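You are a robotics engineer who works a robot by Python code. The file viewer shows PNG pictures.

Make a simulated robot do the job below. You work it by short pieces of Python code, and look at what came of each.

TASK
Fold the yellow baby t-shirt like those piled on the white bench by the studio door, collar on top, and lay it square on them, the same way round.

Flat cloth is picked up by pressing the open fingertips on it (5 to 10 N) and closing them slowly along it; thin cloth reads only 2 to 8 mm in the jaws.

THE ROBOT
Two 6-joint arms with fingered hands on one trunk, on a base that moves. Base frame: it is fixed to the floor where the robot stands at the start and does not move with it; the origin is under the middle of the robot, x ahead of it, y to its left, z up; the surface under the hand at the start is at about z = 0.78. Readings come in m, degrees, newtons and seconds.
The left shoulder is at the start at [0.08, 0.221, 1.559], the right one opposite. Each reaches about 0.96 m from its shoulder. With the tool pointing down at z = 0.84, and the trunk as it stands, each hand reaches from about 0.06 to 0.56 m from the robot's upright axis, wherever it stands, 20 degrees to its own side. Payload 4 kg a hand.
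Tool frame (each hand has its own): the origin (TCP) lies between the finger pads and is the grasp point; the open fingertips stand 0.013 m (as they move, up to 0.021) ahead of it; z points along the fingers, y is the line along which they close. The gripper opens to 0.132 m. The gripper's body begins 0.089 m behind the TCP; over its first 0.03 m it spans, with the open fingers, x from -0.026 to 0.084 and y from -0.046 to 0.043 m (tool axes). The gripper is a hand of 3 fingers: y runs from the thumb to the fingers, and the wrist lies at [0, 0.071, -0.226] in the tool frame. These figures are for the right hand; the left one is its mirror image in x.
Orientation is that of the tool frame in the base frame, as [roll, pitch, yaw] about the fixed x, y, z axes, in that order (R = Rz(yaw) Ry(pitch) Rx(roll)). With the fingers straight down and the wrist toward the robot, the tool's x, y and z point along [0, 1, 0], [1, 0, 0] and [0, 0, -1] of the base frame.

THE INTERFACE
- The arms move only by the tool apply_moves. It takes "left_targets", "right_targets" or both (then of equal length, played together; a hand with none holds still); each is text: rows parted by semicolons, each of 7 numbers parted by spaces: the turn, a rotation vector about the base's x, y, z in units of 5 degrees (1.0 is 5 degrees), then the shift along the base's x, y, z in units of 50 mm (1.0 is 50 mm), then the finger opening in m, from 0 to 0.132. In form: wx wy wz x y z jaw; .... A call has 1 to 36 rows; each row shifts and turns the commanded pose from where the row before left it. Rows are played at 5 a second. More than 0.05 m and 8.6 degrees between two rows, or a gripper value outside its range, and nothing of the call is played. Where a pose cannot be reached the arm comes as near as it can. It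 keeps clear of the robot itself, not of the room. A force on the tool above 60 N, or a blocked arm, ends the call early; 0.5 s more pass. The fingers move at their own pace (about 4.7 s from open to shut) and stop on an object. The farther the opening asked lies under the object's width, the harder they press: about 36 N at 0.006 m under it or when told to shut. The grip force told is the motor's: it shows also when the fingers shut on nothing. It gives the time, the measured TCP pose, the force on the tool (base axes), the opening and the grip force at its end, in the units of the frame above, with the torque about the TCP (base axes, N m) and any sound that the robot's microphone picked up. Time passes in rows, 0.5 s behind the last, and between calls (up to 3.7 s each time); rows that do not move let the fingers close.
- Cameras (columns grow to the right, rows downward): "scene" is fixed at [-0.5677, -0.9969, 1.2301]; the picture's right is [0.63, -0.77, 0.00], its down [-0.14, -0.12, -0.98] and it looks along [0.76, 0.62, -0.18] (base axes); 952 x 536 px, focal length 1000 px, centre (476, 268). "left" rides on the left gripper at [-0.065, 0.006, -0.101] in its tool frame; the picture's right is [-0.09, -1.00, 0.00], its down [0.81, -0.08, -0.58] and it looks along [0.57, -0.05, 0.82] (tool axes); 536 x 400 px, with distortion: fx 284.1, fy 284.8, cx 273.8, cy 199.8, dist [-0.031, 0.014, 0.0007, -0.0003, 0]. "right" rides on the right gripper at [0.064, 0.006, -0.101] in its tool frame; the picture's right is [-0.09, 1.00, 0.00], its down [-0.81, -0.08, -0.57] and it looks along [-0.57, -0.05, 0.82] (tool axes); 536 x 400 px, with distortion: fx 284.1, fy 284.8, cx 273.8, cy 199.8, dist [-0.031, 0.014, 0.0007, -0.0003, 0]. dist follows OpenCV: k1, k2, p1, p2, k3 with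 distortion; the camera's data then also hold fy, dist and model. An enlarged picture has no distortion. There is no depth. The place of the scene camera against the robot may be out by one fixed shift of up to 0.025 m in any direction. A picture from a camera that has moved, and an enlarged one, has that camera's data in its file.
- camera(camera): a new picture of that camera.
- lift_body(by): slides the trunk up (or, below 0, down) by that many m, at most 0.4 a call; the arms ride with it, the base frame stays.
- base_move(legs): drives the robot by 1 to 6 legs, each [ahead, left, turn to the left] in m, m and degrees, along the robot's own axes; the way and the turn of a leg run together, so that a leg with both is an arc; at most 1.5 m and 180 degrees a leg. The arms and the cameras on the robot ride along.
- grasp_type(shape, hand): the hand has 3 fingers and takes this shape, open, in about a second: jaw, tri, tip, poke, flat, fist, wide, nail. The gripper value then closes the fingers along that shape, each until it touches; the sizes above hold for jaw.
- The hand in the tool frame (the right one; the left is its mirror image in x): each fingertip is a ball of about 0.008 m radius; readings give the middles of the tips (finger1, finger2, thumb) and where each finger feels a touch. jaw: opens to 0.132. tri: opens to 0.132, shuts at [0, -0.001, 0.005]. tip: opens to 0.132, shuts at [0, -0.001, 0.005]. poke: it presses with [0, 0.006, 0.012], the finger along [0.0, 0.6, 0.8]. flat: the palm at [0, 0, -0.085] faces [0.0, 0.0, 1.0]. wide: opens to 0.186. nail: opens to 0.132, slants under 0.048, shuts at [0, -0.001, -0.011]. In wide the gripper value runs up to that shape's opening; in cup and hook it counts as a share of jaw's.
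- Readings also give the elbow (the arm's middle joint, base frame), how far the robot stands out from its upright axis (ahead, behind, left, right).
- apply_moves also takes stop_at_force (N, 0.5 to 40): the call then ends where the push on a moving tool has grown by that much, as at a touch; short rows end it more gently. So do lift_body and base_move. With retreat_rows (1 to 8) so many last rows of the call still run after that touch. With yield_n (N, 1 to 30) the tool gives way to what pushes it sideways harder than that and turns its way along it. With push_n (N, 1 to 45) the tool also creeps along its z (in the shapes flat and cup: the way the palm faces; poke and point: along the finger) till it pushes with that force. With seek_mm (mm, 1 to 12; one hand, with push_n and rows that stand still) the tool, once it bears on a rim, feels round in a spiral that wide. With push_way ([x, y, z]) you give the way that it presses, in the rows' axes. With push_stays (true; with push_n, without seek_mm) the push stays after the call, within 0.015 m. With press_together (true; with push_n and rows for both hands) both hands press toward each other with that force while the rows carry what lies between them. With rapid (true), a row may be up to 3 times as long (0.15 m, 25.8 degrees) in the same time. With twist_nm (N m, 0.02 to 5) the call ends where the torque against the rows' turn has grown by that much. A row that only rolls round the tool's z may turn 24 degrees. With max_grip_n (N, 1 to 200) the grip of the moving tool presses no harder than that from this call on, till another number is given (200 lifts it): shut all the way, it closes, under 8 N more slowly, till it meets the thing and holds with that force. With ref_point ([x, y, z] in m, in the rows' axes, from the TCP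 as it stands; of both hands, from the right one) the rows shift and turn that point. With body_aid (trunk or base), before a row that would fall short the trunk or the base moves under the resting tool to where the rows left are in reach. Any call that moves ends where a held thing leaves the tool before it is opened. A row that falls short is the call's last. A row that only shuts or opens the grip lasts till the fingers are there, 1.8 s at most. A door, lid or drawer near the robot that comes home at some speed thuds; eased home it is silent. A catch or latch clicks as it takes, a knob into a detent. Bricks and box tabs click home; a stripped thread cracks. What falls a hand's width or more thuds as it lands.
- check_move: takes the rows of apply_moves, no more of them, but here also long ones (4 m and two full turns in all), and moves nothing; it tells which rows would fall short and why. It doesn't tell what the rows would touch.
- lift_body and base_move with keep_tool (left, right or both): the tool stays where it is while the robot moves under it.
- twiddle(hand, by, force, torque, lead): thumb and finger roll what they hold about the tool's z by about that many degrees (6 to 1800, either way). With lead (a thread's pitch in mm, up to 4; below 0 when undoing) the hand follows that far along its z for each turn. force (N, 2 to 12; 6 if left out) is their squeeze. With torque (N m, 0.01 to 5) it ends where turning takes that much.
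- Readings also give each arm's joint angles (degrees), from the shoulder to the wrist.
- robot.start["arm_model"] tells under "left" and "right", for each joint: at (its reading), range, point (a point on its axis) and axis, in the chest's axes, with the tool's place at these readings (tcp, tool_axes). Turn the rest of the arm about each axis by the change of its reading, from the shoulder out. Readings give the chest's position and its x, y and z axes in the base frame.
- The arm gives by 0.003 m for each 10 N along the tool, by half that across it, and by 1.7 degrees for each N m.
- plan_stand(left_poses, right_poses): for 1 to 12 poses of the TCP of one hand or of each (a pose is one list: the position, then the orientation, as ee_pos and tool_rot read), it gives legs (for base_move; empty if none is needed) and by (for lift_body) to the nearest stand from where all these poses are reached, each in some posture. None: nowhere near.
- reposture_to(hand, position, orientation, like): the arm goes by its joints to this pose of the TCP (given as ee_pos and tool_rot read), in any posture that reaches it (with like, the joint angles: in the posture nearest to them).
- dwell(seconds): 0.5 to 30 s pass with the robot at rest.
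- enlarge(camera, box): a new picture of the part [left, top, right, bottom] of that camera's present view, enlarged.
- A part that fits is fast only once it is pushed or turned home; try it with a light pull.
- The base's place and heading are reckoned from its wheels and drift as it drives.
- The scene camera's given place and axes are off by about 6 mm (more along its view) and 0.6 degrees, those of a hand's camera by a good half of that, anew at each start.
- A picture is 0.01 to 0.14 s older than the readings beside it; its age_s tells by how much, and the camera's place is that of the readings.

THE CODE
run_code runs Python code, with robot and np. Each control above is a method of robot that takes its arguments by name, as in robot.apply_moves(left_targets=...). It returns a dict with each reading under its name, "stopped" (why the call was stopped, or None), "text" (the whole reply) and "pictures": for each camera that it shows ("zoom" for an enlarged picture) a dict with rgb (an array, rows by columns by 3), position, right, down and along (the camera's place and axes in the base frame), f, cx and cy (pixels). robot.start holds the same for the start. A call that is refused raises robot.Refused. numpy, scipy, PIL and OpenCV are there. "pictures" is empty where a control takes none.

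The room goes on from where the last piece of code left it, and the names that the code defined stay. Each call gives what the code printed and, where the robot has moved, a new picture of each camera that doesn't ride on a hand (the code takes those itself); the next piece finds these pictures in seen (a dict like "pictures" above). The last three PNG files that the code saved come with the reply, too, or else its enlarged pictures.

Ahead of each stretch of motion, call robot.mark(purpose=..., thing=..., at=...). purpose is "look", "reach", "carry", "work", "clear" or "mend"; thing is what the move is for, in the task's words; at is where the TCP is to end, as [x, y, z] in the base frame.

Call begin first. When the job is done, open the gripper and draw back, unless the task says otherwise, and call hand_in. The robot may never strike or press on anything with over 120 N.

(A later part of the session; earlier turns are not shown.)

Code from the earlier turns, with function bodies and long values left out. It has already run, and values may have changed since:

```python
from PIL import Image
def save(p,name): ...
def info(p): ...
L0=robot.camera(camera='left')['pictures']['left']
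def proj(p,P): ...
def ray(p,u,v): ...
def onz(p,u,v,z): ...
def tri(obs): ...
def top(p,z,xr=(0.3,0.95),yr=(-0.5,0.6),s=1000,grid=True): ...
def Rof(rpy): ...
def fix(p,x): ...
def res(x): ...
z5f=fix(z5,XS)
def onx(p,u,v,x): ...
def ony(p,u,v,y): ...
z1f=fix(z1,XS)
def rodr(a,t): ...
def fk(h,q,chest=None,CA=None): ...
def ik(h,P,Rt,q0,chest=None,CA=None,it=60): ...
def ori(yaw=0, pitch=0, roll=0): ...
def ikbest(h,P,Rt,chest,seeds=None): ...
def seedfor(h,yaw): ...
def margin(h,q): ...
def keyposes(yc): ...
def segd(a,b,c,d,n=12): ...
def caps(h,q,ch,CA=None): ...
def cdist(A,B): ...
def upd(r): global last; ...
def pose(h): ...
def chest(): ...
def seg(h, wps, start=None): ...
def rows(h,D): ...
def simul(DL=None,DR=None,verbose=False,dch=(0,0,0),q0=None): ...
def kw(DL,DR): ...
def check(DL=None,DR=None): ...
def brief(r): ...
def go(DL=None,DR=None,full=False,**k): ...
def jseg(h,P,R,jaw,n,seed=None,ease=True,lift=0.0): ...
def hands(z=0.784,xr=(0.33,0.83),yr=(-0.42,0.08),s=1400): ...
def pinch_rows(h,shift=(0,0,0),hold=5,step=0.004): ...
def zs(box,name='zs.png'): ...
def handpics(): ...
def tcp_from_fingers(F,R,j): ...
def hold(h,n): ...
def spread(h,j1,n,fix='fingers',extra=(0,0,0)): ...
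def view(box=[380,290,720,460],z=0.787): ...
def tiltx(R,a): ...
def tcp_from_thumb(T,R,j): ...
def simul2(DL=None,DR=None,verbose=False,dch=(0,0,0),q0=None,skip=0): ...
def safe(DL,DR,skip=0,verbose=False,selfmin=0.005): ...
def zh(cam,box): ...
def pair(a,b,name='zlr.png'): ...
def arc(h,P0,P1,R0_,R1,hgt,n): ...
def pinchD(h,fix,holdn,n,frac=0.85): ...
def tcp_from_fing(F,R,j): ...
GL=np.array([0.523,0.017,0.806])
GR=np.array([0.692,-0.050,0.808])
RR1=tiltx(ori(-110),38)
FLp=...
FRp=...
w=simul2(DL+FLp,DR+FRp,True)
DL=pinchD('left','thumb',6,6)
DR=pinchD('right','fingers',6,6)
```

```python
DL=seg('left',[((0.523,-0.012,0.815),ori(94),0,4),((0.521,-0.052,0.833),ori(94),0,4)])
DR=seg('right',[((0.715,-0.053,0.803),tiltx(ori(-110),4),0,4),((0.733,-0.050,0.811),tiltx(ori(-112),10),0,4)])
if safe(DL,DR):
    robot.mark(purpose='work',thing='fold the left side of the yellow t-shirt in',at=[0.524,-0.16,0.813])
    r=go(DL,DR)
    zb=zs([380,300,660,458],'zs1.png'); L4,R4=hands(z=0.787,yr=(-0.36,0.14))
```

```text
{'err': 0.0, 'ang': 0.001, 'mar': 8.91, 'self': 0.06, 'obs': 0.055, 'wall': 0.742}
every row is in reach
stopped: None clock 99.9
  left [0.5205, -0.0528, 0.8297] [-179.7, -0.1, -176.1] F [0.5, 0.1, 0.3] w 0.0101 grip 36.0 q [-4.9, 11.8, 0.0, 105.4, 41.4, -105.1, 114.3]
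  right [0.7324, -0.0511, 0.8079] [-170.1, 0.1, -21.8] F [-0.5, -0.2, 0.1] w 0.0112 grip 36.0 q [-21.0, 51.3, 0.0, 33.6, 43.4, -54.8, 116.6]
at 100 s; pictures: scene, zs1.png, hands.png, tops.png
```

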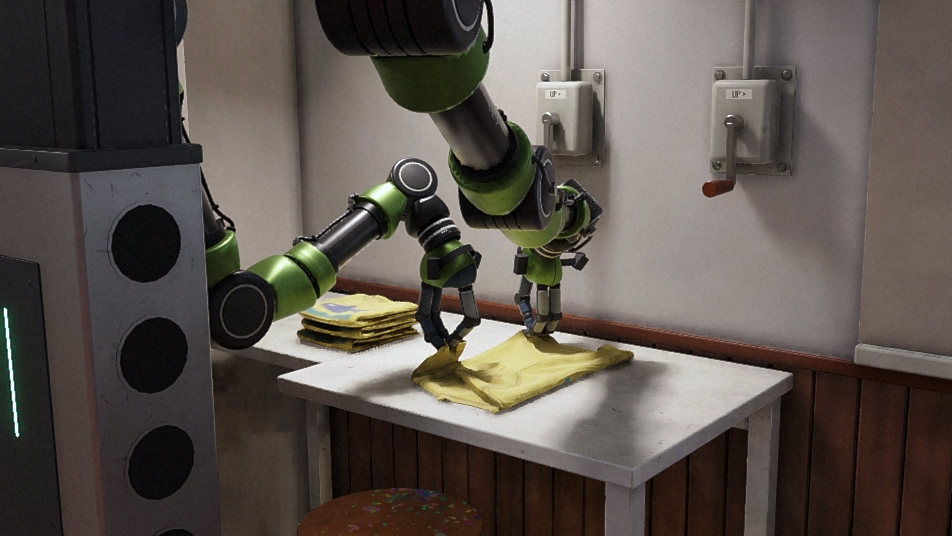

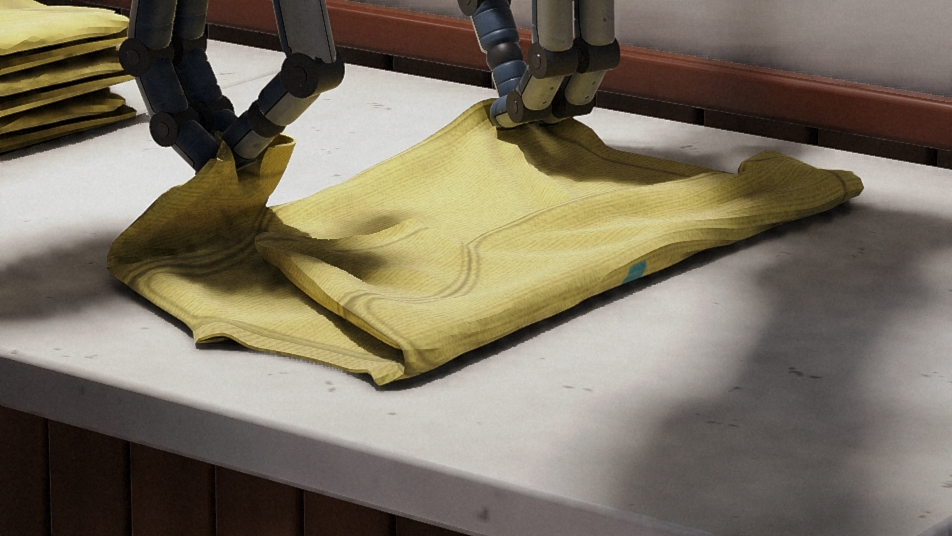

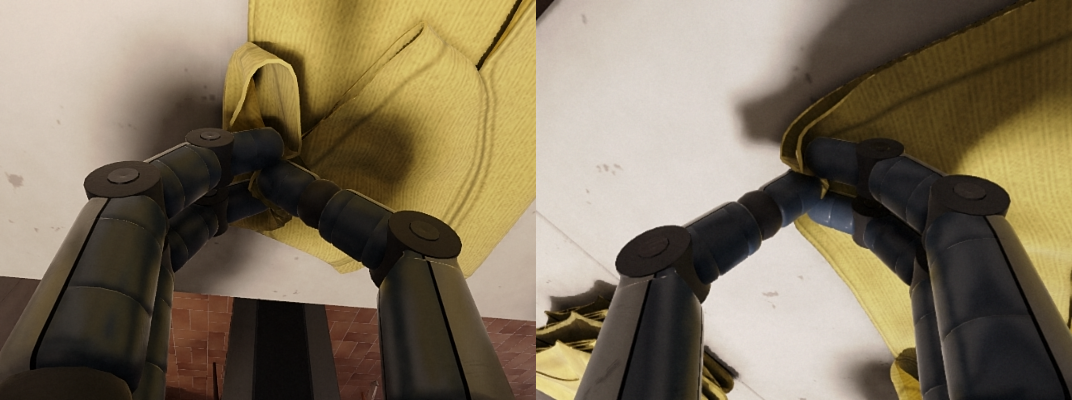

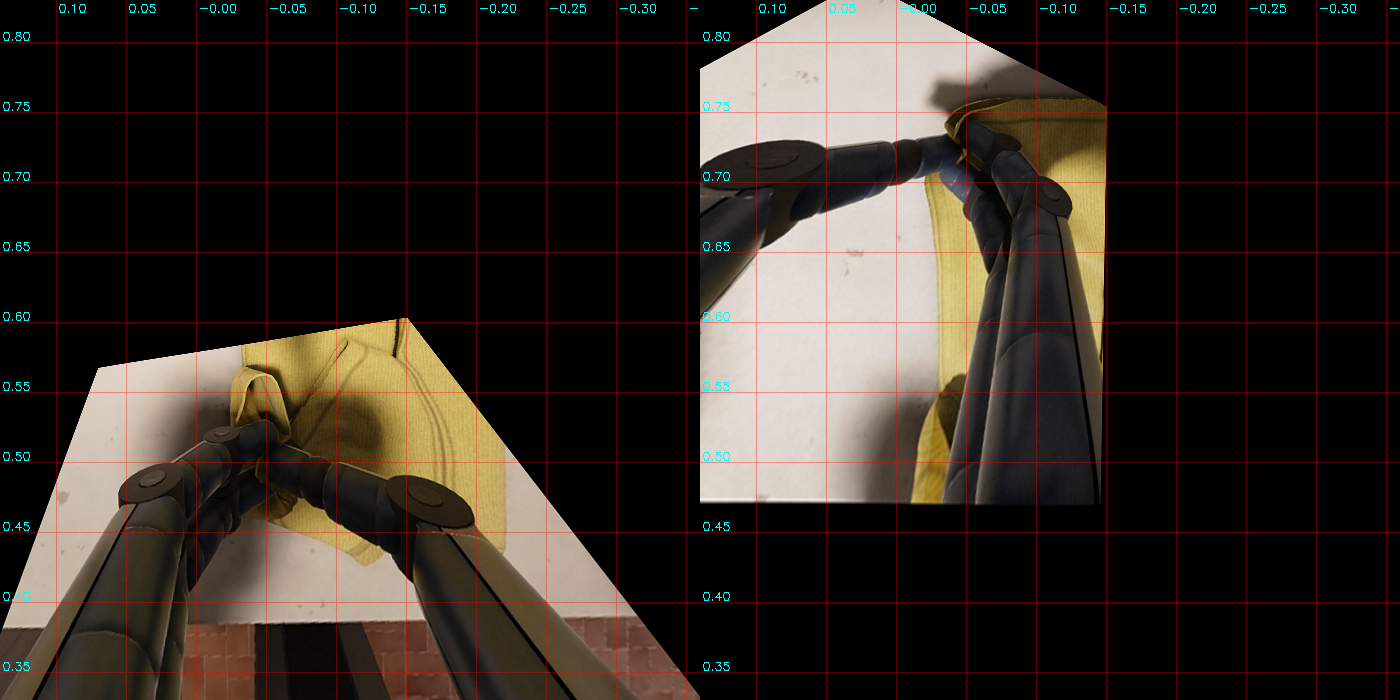

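```python
for uv in [(408,374),(520,318),(635,281),(760,240),(860,195)]: print('fold',onz(zb,*uv,0.783).round(3))
DL=seg('left',[((0.53,-0.105,0.836),ori(94),0,5),((0.534,-0.135,0.825),ori(94),0,3),((0.535,-0.146,0.817),ori(94),0,2)])
DR=seg('right',[((0.733,-0.078,0.819),tiltx(ori(-112),24),0,5),((0.733,-0.10,0.813),tiltx(ori(-111),33),0,3),((0.733,-0.108,0.808),RR1,0,2)])
if safe(DL,DR):
    r=go(DL,DR)
    zb=zs([380,300,660,458],'zs1.png'); L4,R4=hands(z=0.79,yr=(-0.36,0.14))
```

```text
fold [ 0.437 -0.209  0.783]
fold [ 0.522 -0.202  0.783]
fold [ 0.594 -0.21   0.783]
fold [ 0.68  -0.219  0.783]
fold [ 0.772 -0.217  0.783]
{'err': 0.0, 'ang': 0.001, 'mar': 10.937, 'self': 0.051, 'obs': 0.073, 'wall': 0.739}
every row is in reach
stopped: None clock 103.1
  left [0.5352, -0.146, 0.8178] [179.9, 0.2, -176.1] F [0.4, 0.1, 0.4] w 0.0097 grip 36.2 q [-16.3, 15.7, 0.0, 98.0, 37.1, -95.8, 119.9]
  right [0.7328, -0.108, 0.8071] [-141.7, 0.1, -20.1] F [-0.1, 0.8, 0.0] w 0.0101 grip 35.7 q [-9.3, 36.9, 0.0, 47.1, 80.0, -60.0, 89.6]
at 103 s; pictures: scene, zs1.png, hands.png, tops.png
```

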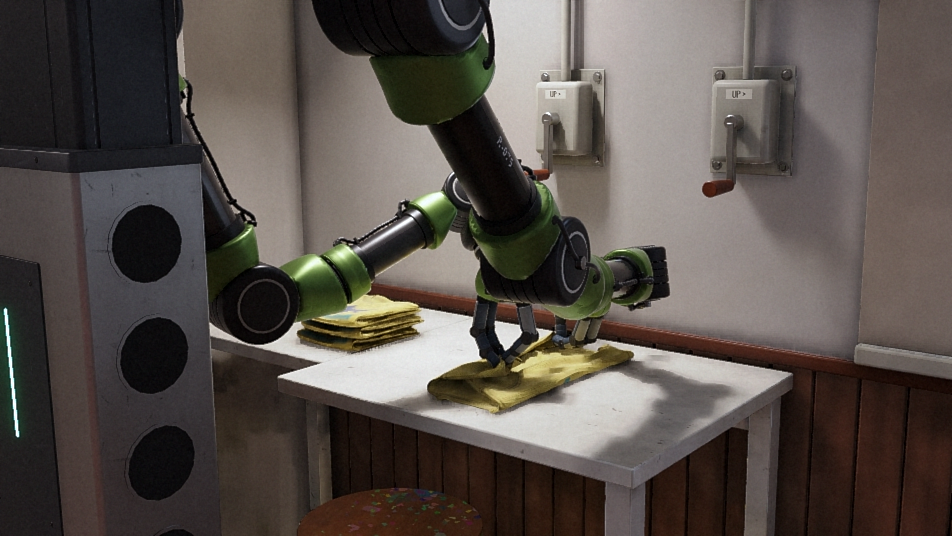

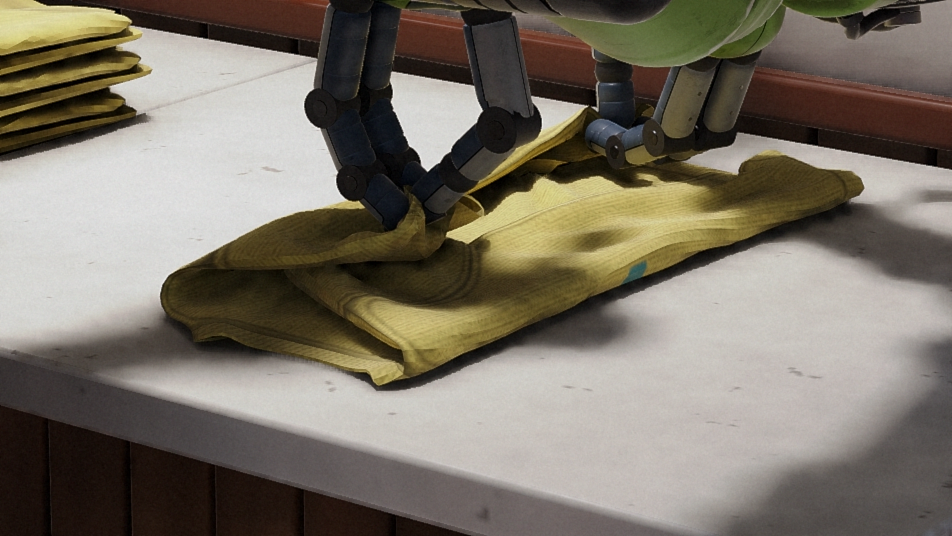

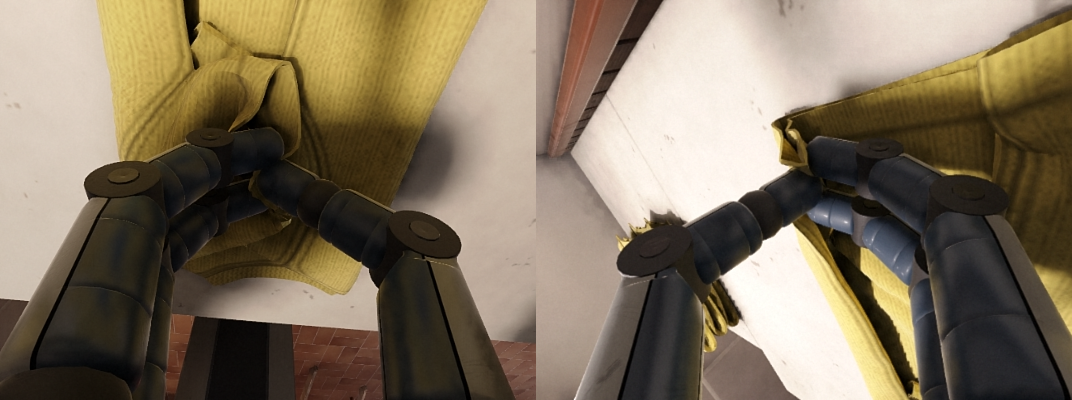

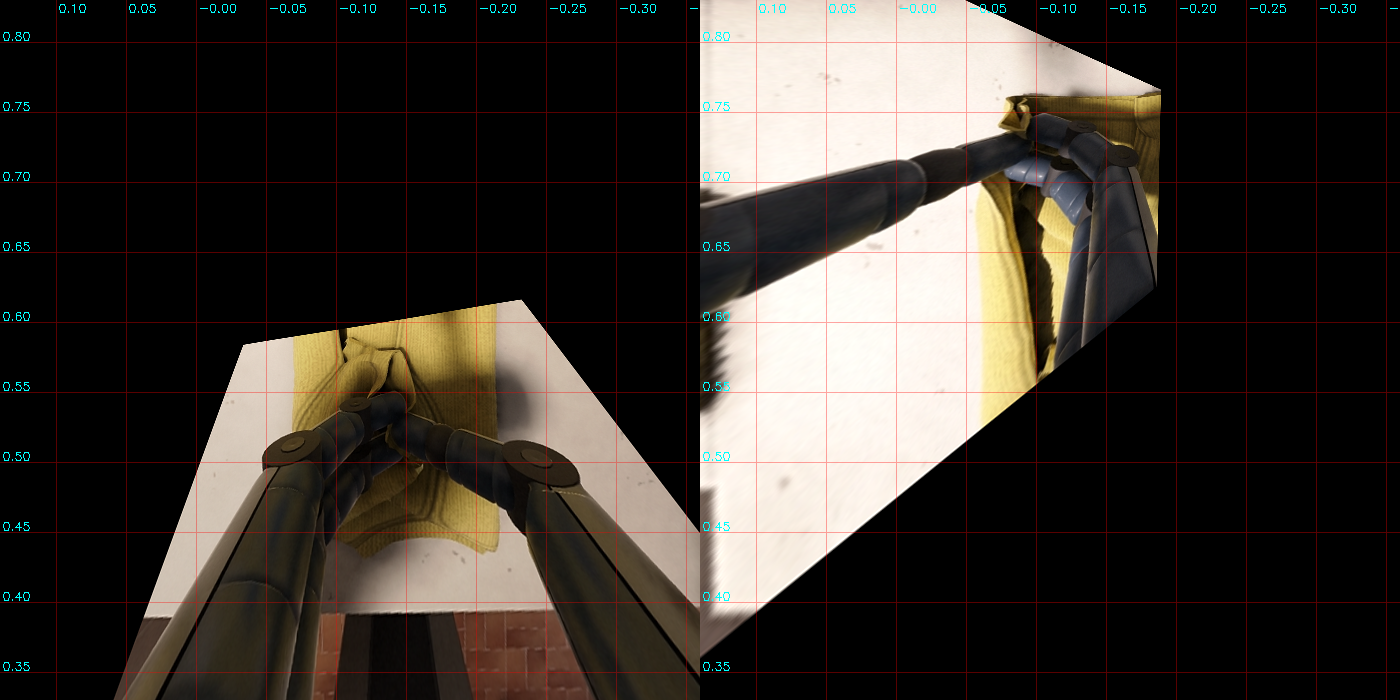

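```python
PL,RL=pose('left'); PR,RR=pose('right')
DL=seg('left',[((0.535,-0.156,0.812),RL,0,3)]); DR=seg('right',[((0.733,-0.121,0.806),RR,0,3)])
DL2=seg('left',[(DL[-1][0]-0.012*RL[:,1]+[0,0,0.001],RL,0.032,7)],start=DL[-1]); DR2=seg('right',[(DR[-1][0]-0.011*RR[:,1]+[0,-0.004,0],RR,0.03,7)],start=DR[-1])
if safe(DL+DL2,DR+DR2):
    r=go(DL+DL2,DR+DR2)
    zb=zs([380,300,660,458],'zs1.png'); L4,R4=hands(z=0.795,yr=(-0.36,0.14))
```

```text
{'err': 0.0, 'ang': 0.001, 'mar': 20.002, 'self': 0.048, 'obs': 0.07, 'wall': 0.719}
every row is in reach
stopped: None clock 105.6
  left [0.536, -0.1675, 0.8123] [179.9, 0.2, -176.1] F [0.5, -0.1, 0.1] w 0.0313 grip 0.1 q [-18.8, 16.5, 0.0, 95.9, 36.2, -93.4, 121.0]
  right [0.7366, -0.116, 0.8136] [-141.7, 0.0, -20.2] F [0.3, 0.4, -0.2] w 0.0292 grip 0.1 q [-8.4, 37.1, 0.0, 47.8, 79.5, -60.9, 90.5]
at 106 s; pictures: scene, zs1.png, hands.png, tops.png
```

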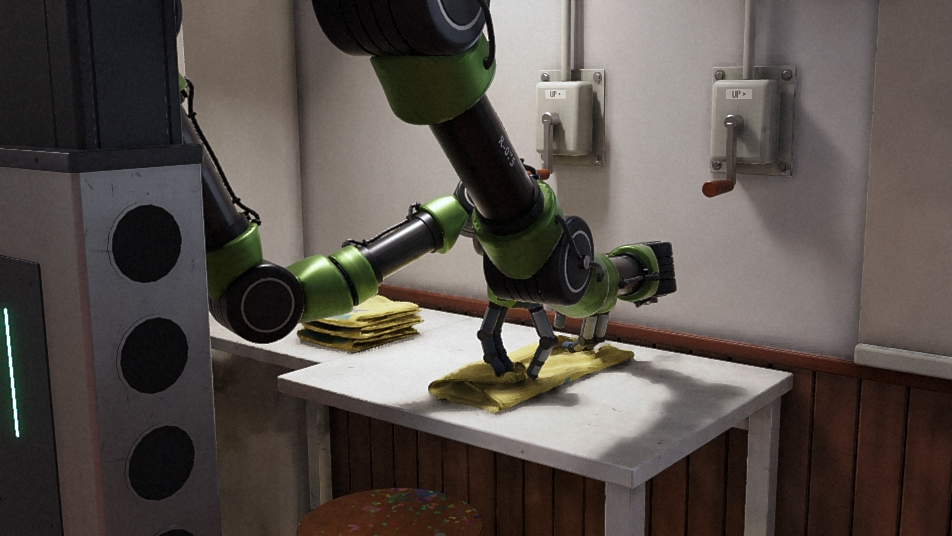

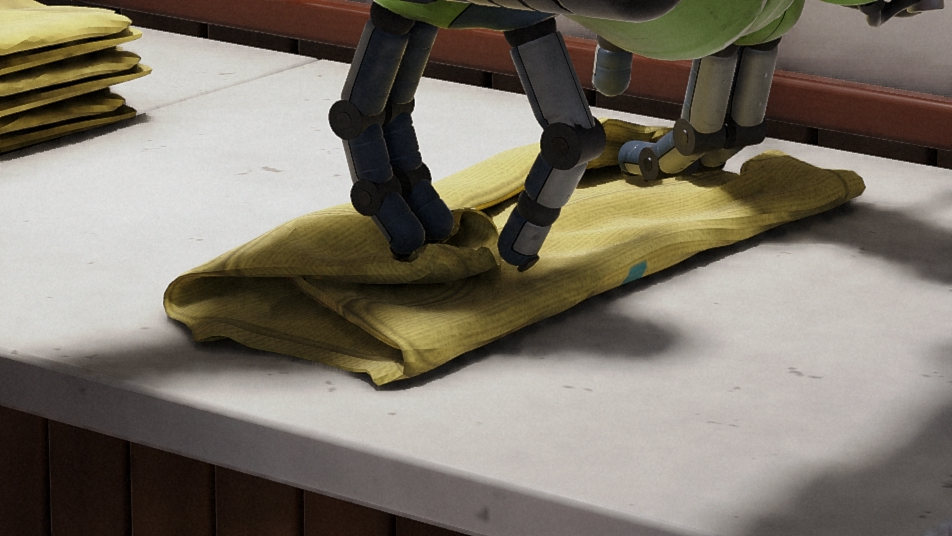

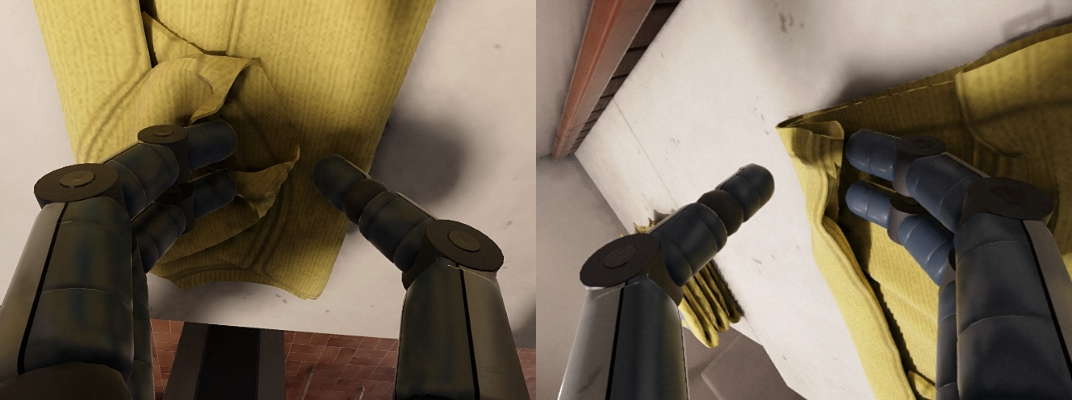

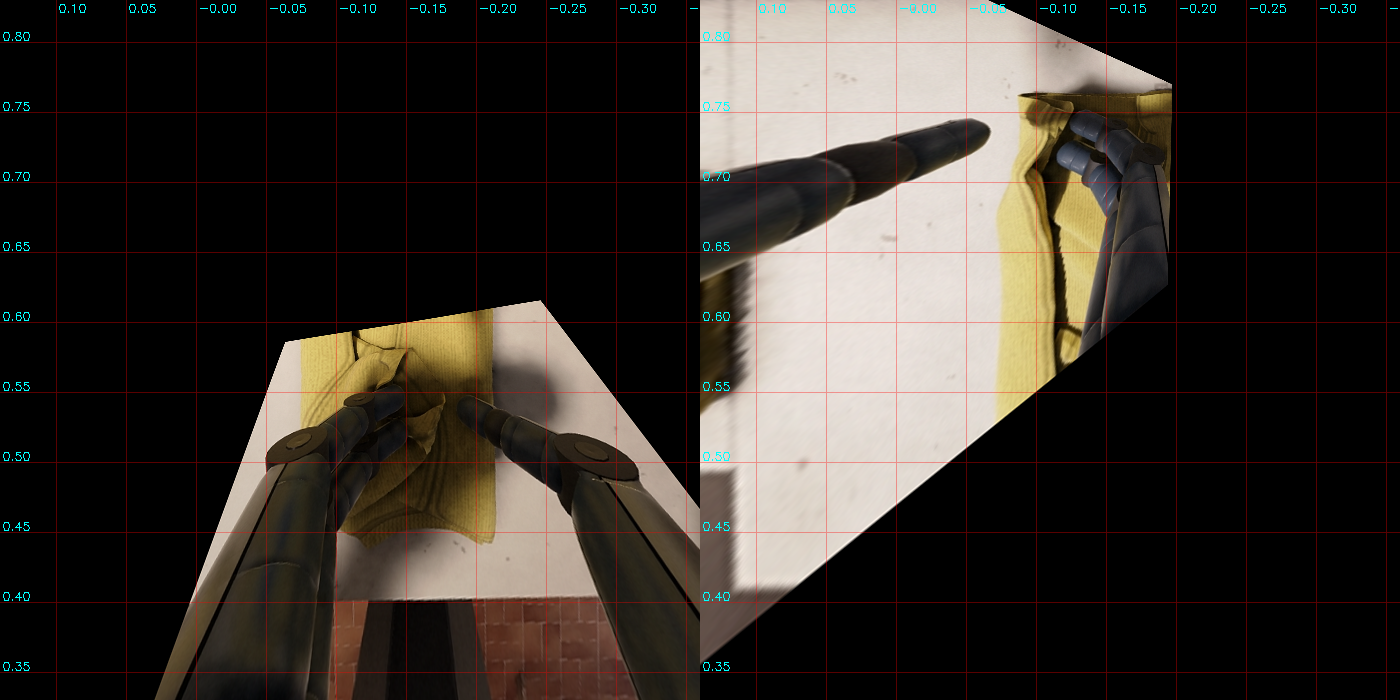

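```python
Image.fromarray(np.asarray(L0['rgb']).astype(np.uint8)[270:340,150:230]).resize((960,840),Image.LANCZOS).save('a.png')
zr=zh('right',[0,0,160,200]); save(zr,'b.png')
zk=zs([505,55,625,200],'c.png')
print(info(zk))
```

```text
{'position': array([-0.56895919, -0.98395354,  1.20925498]), 'right': array([ 0.6284816 , -0.77777768, -0.00456163]), 'down': array([-0.14406778, -0.11067218, -0.98337118]), 'along': array([ 0.76437826,  0.61871026, -0.18161099]), 'f': 3697.3, 'cx': 147.0, 'cy': 787.4, 'age_s': 0.054}
at 106 s; pictures: a.png, b.png, c.png
```

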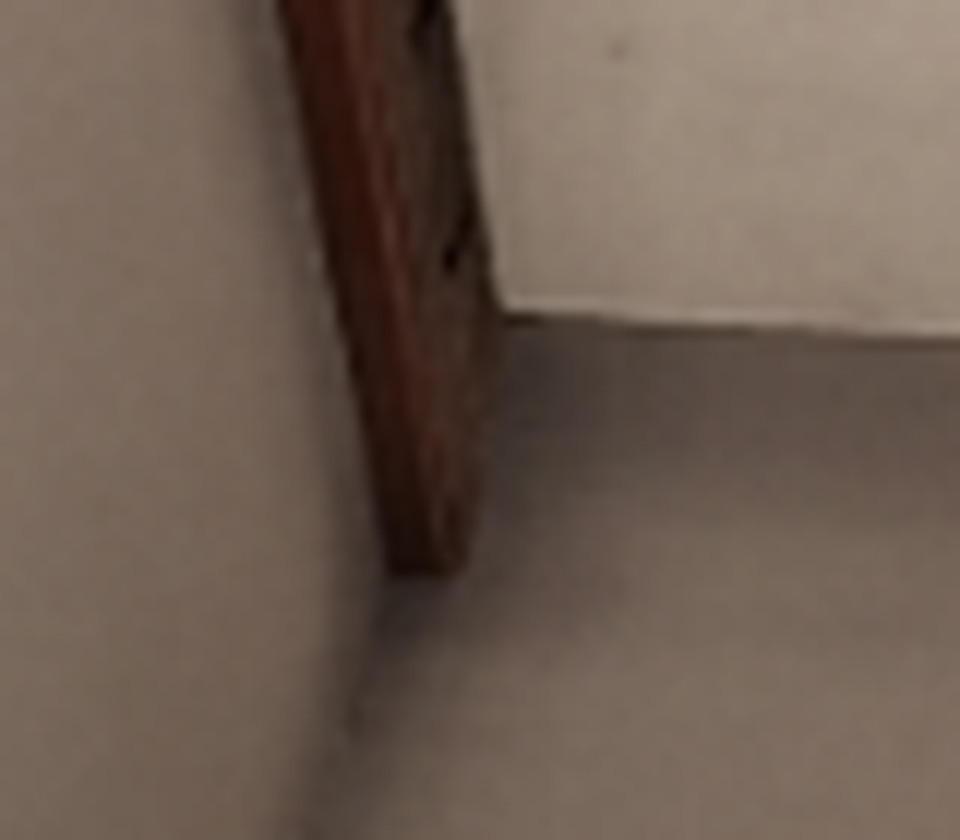

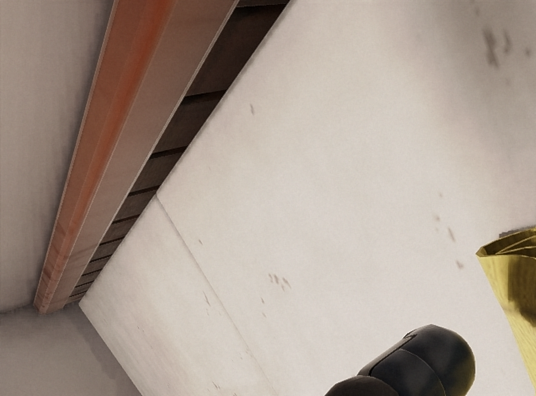

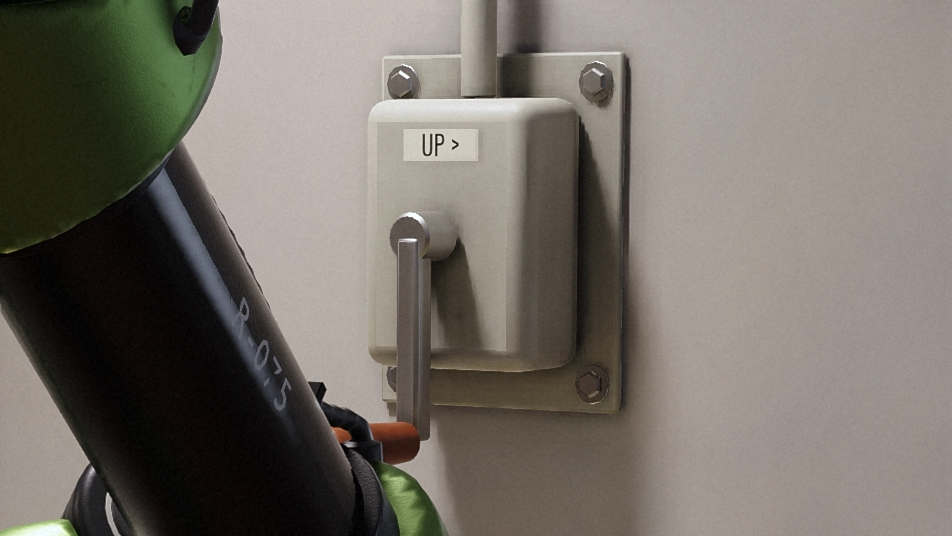

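```python
X,e=tri([(z1f,126,13),(L0,150+440/12-0.5,270+573/12-0.5),(zr,40,308)]); print('rail top front end',X,e)
X2,e=tri([(L0,150+388/12-0.5,270+573/12-0.5),(zr,33,303)]); print('rail back',X2,e)
print('rail back on z',onz(L0,150+388/12-0.5,270+573/12-0.5,X[2]),onz(L0,150+280/12-0.5,270,X[2]),onz(L0,125,0,X[2]))
for xw in (0.855,0.865,0.875):
    a=onx(zk,384,56,xw-0.006); b=onx(zk,622,52,xw-0.006); yc1=(a[1]+b[1])/2
    a2=onx(z5f,672,90,xw-0.006); b2=onx(z5f,830,88,xw-0.006); yc2=(a2[1]+b2[1])/2
    print(xw,'w',round(a[1]-b[1],3),round(a2[1]-b2[1],3),'tip1',ony(z5f,311,302,yc1).round(3),'arm',ony(zk,408,240,yc1).round(3),'tip2',ony(z5f,664,324,yc2).round(3))
```

```text
rail top front end [0.84227583 0.64287186 0.81006439] [np.float64(0.0005971144175860127), np.float64(0.001896171553437405), np.float64(0.00206153891515733)]
rail back [0.85009416 0.6360593  0.81382576] [np.float64(0.0006852464328938839), np.float64(0.0006852464328938641)]
rail back on z [0.85090952 0.64189481 0.81006439] [0.85322542 0.47049837 0.81006439] [0.85821272 0.00713366 0.81006439]
0.855 w 0.128 0.127 tip1 [ 0.716 -0.042  1.061] arm [ 0.778 -0.042  1.15 ] tip2 [ 0.719 -0.359  1.062]
0.865 w 0.129 0.128 tip1 [ 0.725 -0.036  1.06 ] arm [ 0.788 -0.036  1.15 ] tip2 [ 0.728 -0.355  1.061]
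0.875 w 0.13 0.129 tip1 [ 0.734 -0.029  1.059] arm [ 0.797 -0.029  1.149] tip2 [ 0.737 -0.351  1.06 ]
at 106 s; pictures: none, as the robot has not moved
```

```python
OBS=[(np.array([0.73,y,1.061]),np.array([0.79,y,1.061]),0.013) for y in (-0.040,-0.358)]+[(np.array([0.79,y,1.06]),np.array([0.79,y,1.16]),0.015) for y in (-0.040,-0.358)]+[(np.array([0.865,y,1.1]),np.array([0.865,y,1.2]),0.065) for y in (-0.040,-0.358)]+[(np.array([0.32,0.37,0.95]),np.array([0.32,0.37,1.15]),0.015)]
PL,RL=pose('left'); PR,RR=pose('right')
DL=seg('left',[(PL+[0,0,-0.006],RL,0.032,4),((0.536,-0.1675,0.797),RL,0.032,2),((0.501,-0.177,0.797),RL,0.032,7),((0.501,-0.177,0.83),ori(100),0.03,3)])
DR=seg('right',[(PR+[-0.008,-0.022,0.008],RR,0.03,3),((0.715,-0.185,0.855),tiltx(ori(-122),22),0.027,5),((0.712,-0.225,0.86),ori(-145,5,5),0.024,8)])
ok=safe(DL,DR,verbose=True); q=simul2(DL,DR)['q']
def H(x,z,yaw,t,n,yl=-0.113,yr=-0.213,ro=5): return ((x,yl,z),ori(yaw,t,-ro),0,n),((x,yr,z),ori(-yaw,t,ro),0,n)
W=[H(0.72,0.85,150,4,6),H(0.72,0.793,150,4,2),H(0.69,0.84,150,6,2),H(0.56,0.90,146,14,4),H(0.46,0.86,143,22,4),H(0.412,0.82,141,28,3)]
simul2(seg('left',[w[0] for w in W],start=DL[-1]),seg('right',[w[1] for w in W],start=DR[-1]),True,q0=q);
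```

```text
0  l e0.000 a0.0 [-19  17  94  36 -93 120] r e0.000 a0.0 [ -8  37  47  80 -62  90] self 0.048 obs 0.061
1  l e0.000 a0.0 [-19  17  94  36 -93 120] r e0.000 a0.0 [ -7  36  50  79 -63  92] self 0.048 obs 0.057
2  l e0.000 a0.0 [-19  17  94  36 -93 120] r e0.000 a0.0 [ -6  35  52  78 -63  93] self 0.048 obs 0.055
3  l e0.000 a0.0 [-19  17  94  36 -92 120] r e0.000 a0.0 [ -6  33  58  72 -63 100] self 0.047 obs 0.049
4  l e0.000 a0.0 [-19  17  93  36 -92 120] r e0.000 a0.0 [ -7  32  63  66 -62 107] self 0.047 obs 0.047
5  l e0.000 a0.0 [-19  17  93  36 -91 119] r e0.000 a0.0 [ -7  31  67  60 -63 113] self 0.050 obs 0.046
6  l e0.000 a0.0 [-19  16  94  36 -91 120] r e0.000 a0.0 [ -7  31  71  55 -63 119] self 0.055 obs 0.044
7  l e0.000 a0.0 [-19  15  95  36 -91 120] r e0.000 a0.0 [ -8  30  74  49 -65 124] self 0.060 obs 0.039
8  l e0.000 a0.0 [-20  15  95  36 -91 120] r e0.000 a0.0 [ -8  30  75  45 -64 128] self 0.065 obs 0.039
9  l e0.000 a0.0 [-20  14  96  36 -91 121] r e0.000 a0.0 [ -8  30  76  42 -64 133] self 0.071 obs 0.040
10  l e0.000 a0.0 [-20  13  97  36 -91 121] r e0.000 a0.0 [ -9  30  77  38 -64 137] self 0.076 obs 0.040
11  l e0.000 a0.0 [-21  13  98  36 -91 122] r e0.000 a0.0 [ -9  31  77  34 -64 141] self 0.081 obs 0.041
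12  l e0.000 a0.0 [-21  12  99  35 -91 122] r e0.000 a0.0 [ -9  31  77  31 -65 144] self 0.078 obs 0.041
13  l e0.000 a0.0 [-21  12 101  35 -92 125] r e0.000 a0.0 [-10  31  78  27 -65 148] self 0.072 obs 0.042
14  l e0.000 a0.0 [-21  13 102  34 -92 128] r e0.000 a0.0 [-10  32  78  24 -66 152] self 0.066 obs 0.042
15  l e0.000 a0.0 [-22  13 104  33 -92 130] r e0.000 a0.0 [-10  32  77  20 -67 155] self 0.060 obs 0.043
{'err': 0.0, 'ang': 0.001, 'mar': 16.639, 'self': 0.047, 'obs': 0.039, 'wall': 0.717}
every row is in reach
{'err': 0.0, 'ang': 0.001, 'mar': 16.639, 'self': 0.047, 'obs': 0.039, 'wall': 0.717}
0  l e0.000 a0.0 [-19  16 100  32 -88 134] r e0.000 a0.0 [-11  32  77  20 -66 156] self 0.068 obs 0.043
1  l e0.000 a0.0 [-17  19  96  29 -84 139] r e0.000 a0.0 [-11  33  76  19 -66 157] self 0.065 obs 0.043
2  l e0.000 a0.0 [-15  22  91  27 -79 143] r e0.000 a0.0 [-11  33  75  18 -65 158] self 0.045 obs 0.044
3  l e0.000 a0.0 [-14  26  86  24 -74 149] r e0.000 a0.0 [-11  33  75  18 -65 159] self 0.031 obs 0.044
4  l e0.000 a0.0 [-12  29  80  20 -69 155] r e0.000 a0.0 [-12  34  74  17 -64 160] self 0.021 obs 0.045
5  l e0.000 a0.0 [-11  34  73  17 -64 161] r e0.000 a0.0 [-12  34  73  16 -64 161] self 0.023 obs 0.016
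6  l e0.000 a0.0 [-11  33  70  17 -60 160] r e0.000 a0.0 [-12  33  70  17 -60 160] self 0.023 obs 0.024
7  l e0.000 a0.0 [-11  33  66  18 -56 158] r e0.000 a0.0 [-12  33  65  18 -55 159] self 0.023 obs 0.037
8  l e0.000 a0.0 [-12  30  74  17 -60 160] r e0.000 a0.0 [-12  30  74  16 -60 161] self 0.023 obs 0.043
9  l e0.000 a0.0 [-12  27  82  15 -64 162] r e0.000 a0.0 [-13  27  82  15 -64 162] self 0.023 obs 0.049
10  l e0.000 a0.0 [-13  22  92  15 -67 163] r e0.000 a0.0 [-14  22  92  14 -67 163] self 0.023 obs 0.073
11  l e0.000 a0.0 [-14  17 102  14 -69 163] r e0.000 a0.0 [-15  17 102  13 -69 164] self 0.023 obs 0.087
12  l e0.000 a0.0 [-15  12 110  13 -71 164] r e0.000 a0.0 [-16  13 110  12 -71 164] self 0.023 obs 0.110
13  l e0.000 a0.0 [-17   8 118  12 -73 164] r e0.000 a0.0 [-17   8 118  11 -73 165] self 0.023 obs 0.139
14  l e0.000 a0.0 [-18   3 122  11 -70 164] r e0.000 a0.0 [-19   3 122  10 -70 164] self 0.023 obs 0.170
15  l e0.000 a0.0 [-20  -3 126   9 -66 163] r e0.000 a0.0 [-20  -2 126   9 -66 164] self 0.023 obs 0.200
16  l e0.000 a0.0 [-22  -8 129   8 -62 163] r e0.000 a0.0 [-22  -8 128   7 -61 164] self 0.023 obs 0.229
17  l e0.000 a0.0 [-24 -14 131   6 -56 164] r e0.000 a0.0 [-25 -13 131   5 -56 165] self 0.023 obs 0.259
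18  l e0.000 a0.0 [-26 -18 131   4 -51 165] r e0.000 a0.0 [-27 -18 131   3 -51 166] self 0.023 obs 0.282
19  l e0.000 a0.0 [-28 -22 131   1 -45 166] r e0.000 a0.0 [-29 -22 131  -1 -45 168] self 0.023 obs 0.304
20  l e0.000 a0.0 [-31 -26 130  -3 -39 169] r e0.000 a0.0 [-32 -25 130  -5 -39 171] self 0.023 obs 0.320
{'err': 0.0, 'ang': 0.003, 'mar': 1.104, 'self': 0.021, 'obs': 0.016, 'wall': 0.693}
at 106 s; pictures: scene
```

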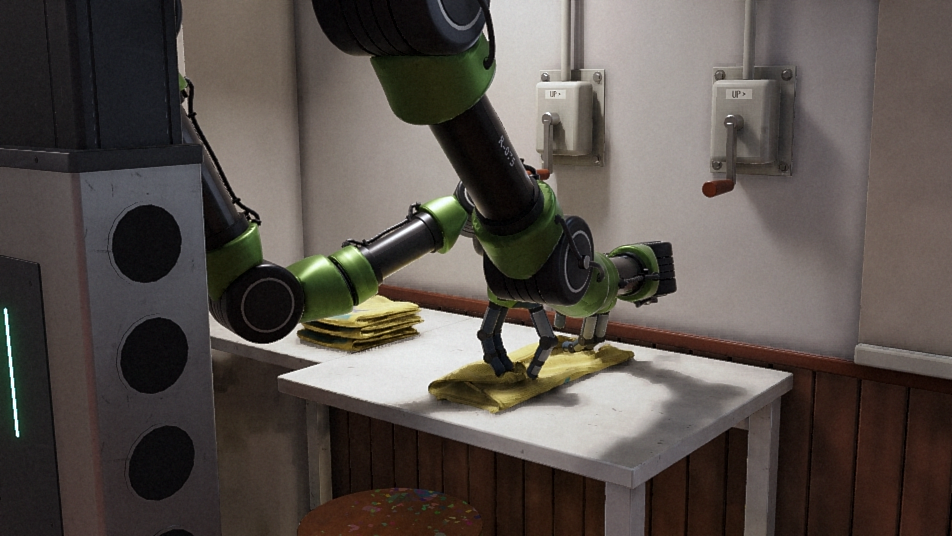

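```python
DL=seg('left',[(PL+[0,0,-0.005],RL,0.032,4),((0.536,-0.1675,0.797),RL,0.032,3),((0.502,-0.188,0.797),RL,0.032,8)])
DR=seg('right',[(PR+[-0.008,-0.022,0.008],RR,0.03,3),((0.715,-0.185,0.855),tiltx(ori(-122),22),0.027,5),((0.708,-0.228,0.86),ori(-145,5,5),0.024,7)])
if safe(DL,DR):
    robot.mark(purpose='work',thing='slide the folded strip of the yellow t-shirt clear of the wall cranks',at=[0.502,-0.188,0.797])
    r=go(DL,DR)
    zb=zs([380,300,660,458],'zs1.png'); L4,R4=hands(z=0.79,yr=(-0.42,0.08))
```

```text
{'err': 0.0, 'ang': 0.001, 'mar': 16.67, 'self': 0.047, 'obs': 0.039, 'wall': 0.717}
every row is in reach
stopped: None clock 109.0
  left [0.5036, -0.1883, 0.8003] [179.7, 0.4, -176.1] F [2.2, 1.2, 6.9] w 0.0306 grip 0.1 q [-22.7, 12.6, 0.0, 99.1, 34.6, -90.8, 123.5]
  right [0.7074, -0.2276, 0.861] [-173.0, 1.4, -54.9] F [-0.1, 0.4, -0.1] w 0.0245 grip 0.1 q [-10.2, 30.8, 0.0, 80.2, 20.3, -68.2, 155.6]
at 110 s; pictures: scene, zs1.png, hands.png, tops.png
```

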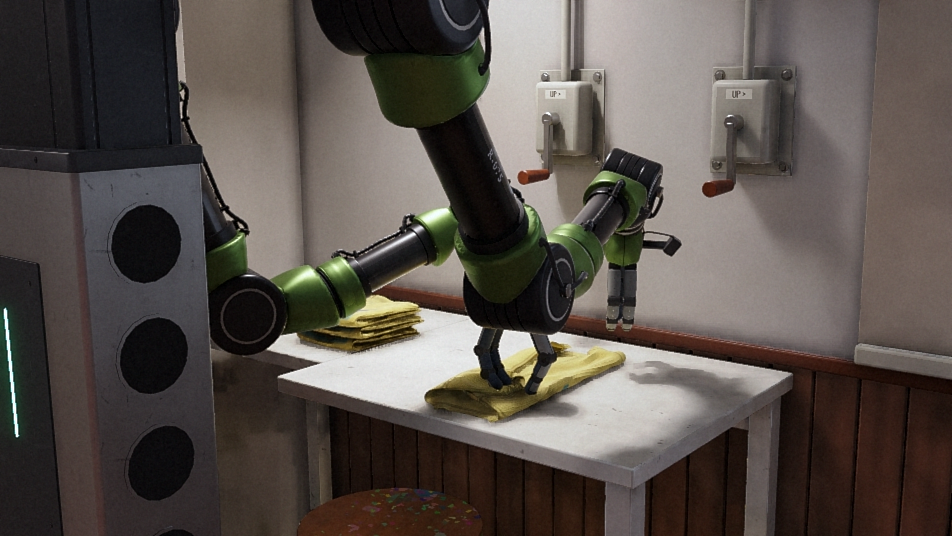

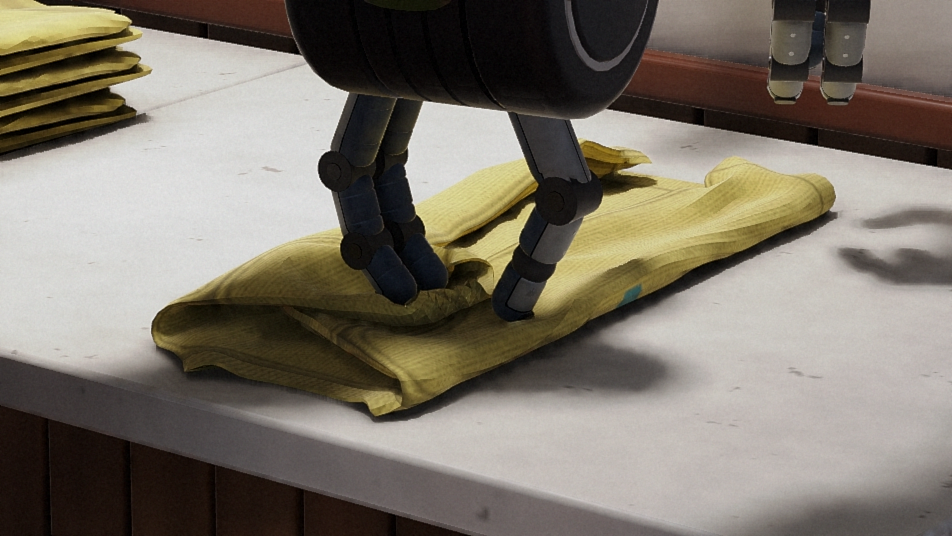

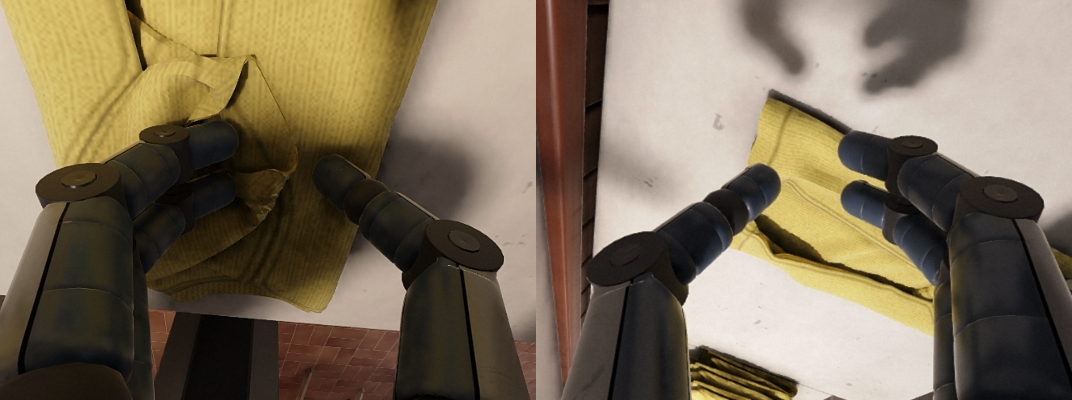

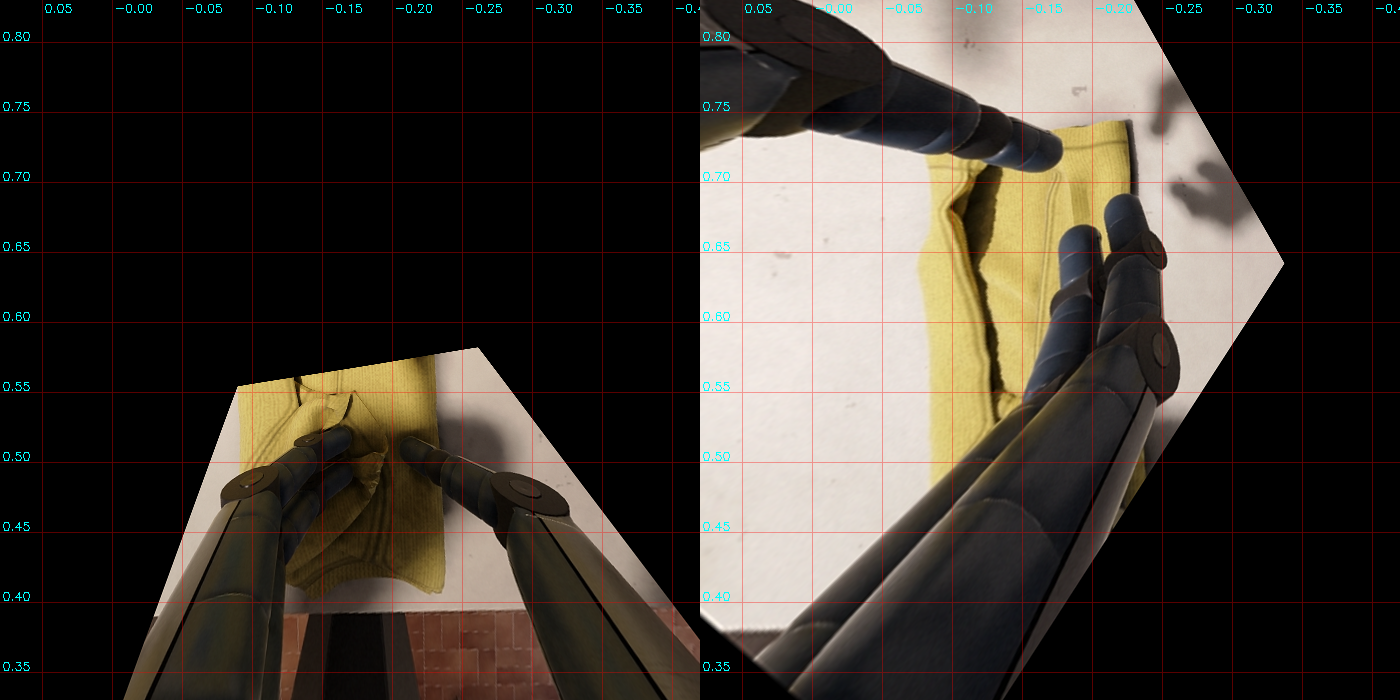

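```python
PL,RL=pose('left'); PR,RR=pose('right')
DL=seg('left',[(PL+[0,0,0.03],ori(98),0.03,3),((0.60,-0.125,0.85),ori(125,2,-3),0.026,5),((0.715,-0.108,0.838),ori(151,5,-5),0.022,6)])
DR=seg('right',[((0.728,-0.212,0.845),ori(-151,5,5),0.022,14)])
if safe(DL,DR,verbose=True):
    robot.mark(purpose='reach',thing='hem of the yellow t-shirt',at=[0.715,-0.108,0.838])
    r=go(DL,DR)
    zb=zs([400,300,680,458],'zs1.png'); L4,R4=hands(z=0.79,xr=(0.45,0.8),yr=(-0.33,0.02),s=2000)
```

```text
0  l e0.000 a0.0 [-23  14  99  34 -91 125] r e0.000 a0.0 [-10  32  78  20 -67 156] self 0.060 obs 0.044
1  l e0.000 a0.0 [-23  14 101  34 -92 127] r e0.000 a0.0 [-10  32  78  20 -67 156] self 0.054 obs 0.044
2  l e0.000 a0.0 [-23  14 102  34 -92 129] r e0.000 a0.0 [-10  32  77  20 -66 157] self 0.049 obs 0.044
3  l e0.000 a0.0 [-20  15 101  33 -90 132] r e0.000 a0.0 [-11  32  77  19 -66 157] self 0.058 obs 0.044
4  l e0.000 a0.0 [-18  16 100  32 -88 134] r e0.000 a0.0 [-11  32  76  19 -65 157] self 0.067 obs 0.044
5  l e0.000 a0.0 [-17  17  99  31 -86 137] r e0.000 a0.0 [-11  33  75  18 -65 158] self 0.076 obs 0.044
6  l e0.000 a0.0 [-15  19  98  29 -84 140] r e0.000 a0.0 [-11  33  75  18 -64 158] self 0.071 obs 0.044
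7  l e0.000 a0.0 [-13  20  96  28 -82 143] r e0.000 a0.0 [-11  33  74  18 -64 159] self 0.067 obs 0.044
8  l e0.000 a0.0 [-13  22  93  26 -79 145] r e0.000 a0.0 [-11  33  74  17 -63 159] self 0.058 obs 0.044
9  l e0.000 a0.0 [-12  24  90  24 -75 148] r e0.000 a0.0 [-11  33  73  17 -63 160] self 0.050 obs 0.044
10  l e0.000 a0.0 [-12  25  86  23 -72 151] r e0.000 a0.0 [-12  34  73  17 -62 160] self 0.041 obs 0.044
11  l e0.000 a0.0 [-12  27  83  21 -69 154] r e0.000 a0.0 [-12  34  72  16 -62 161] self 0.035 obs 0.044
12  l e0.000 a0.0 [-11  29  79  18 -65 158] r e0.000 a0.0 [-12  34  72  16 -62 161] self 0.030 obs 0.038
13  l e0.000 a0.0 [-11  32  74  16 -62 161] r e0.000 a0.0 [-12  34  71  16 -61 162] self 0.028 obs 0.026
{'err': 0.0, 'ang': 0.0, 'mar': 10.04, 'self': 0.028, 'obs': 0.026, 'wall': 0.697}
every row is in reach
stopped: None clock 113.6
  left [0.7138, -0.1081, 0.8352] [-173.1, -2.3, -118.7] F [-0.1, 0.1, 0.3] w 0.0227 grip 0.1 q [-11.2, 30.4, 0.0, 76.5, 16.0, -62.5, 161.9]
  right [0.7284, -0.2123, 0.8449] [-173.6, 1.8, -61.1] F [-0.7, -0.3, 0.4] w 0.023 grip 0.1 q [-12.2, 33.7, 0.0, 72.8, 15.0, -62.2, 162.4]
at 114 s; pictures: scene, zs1.png, hands.png, tops.png
```

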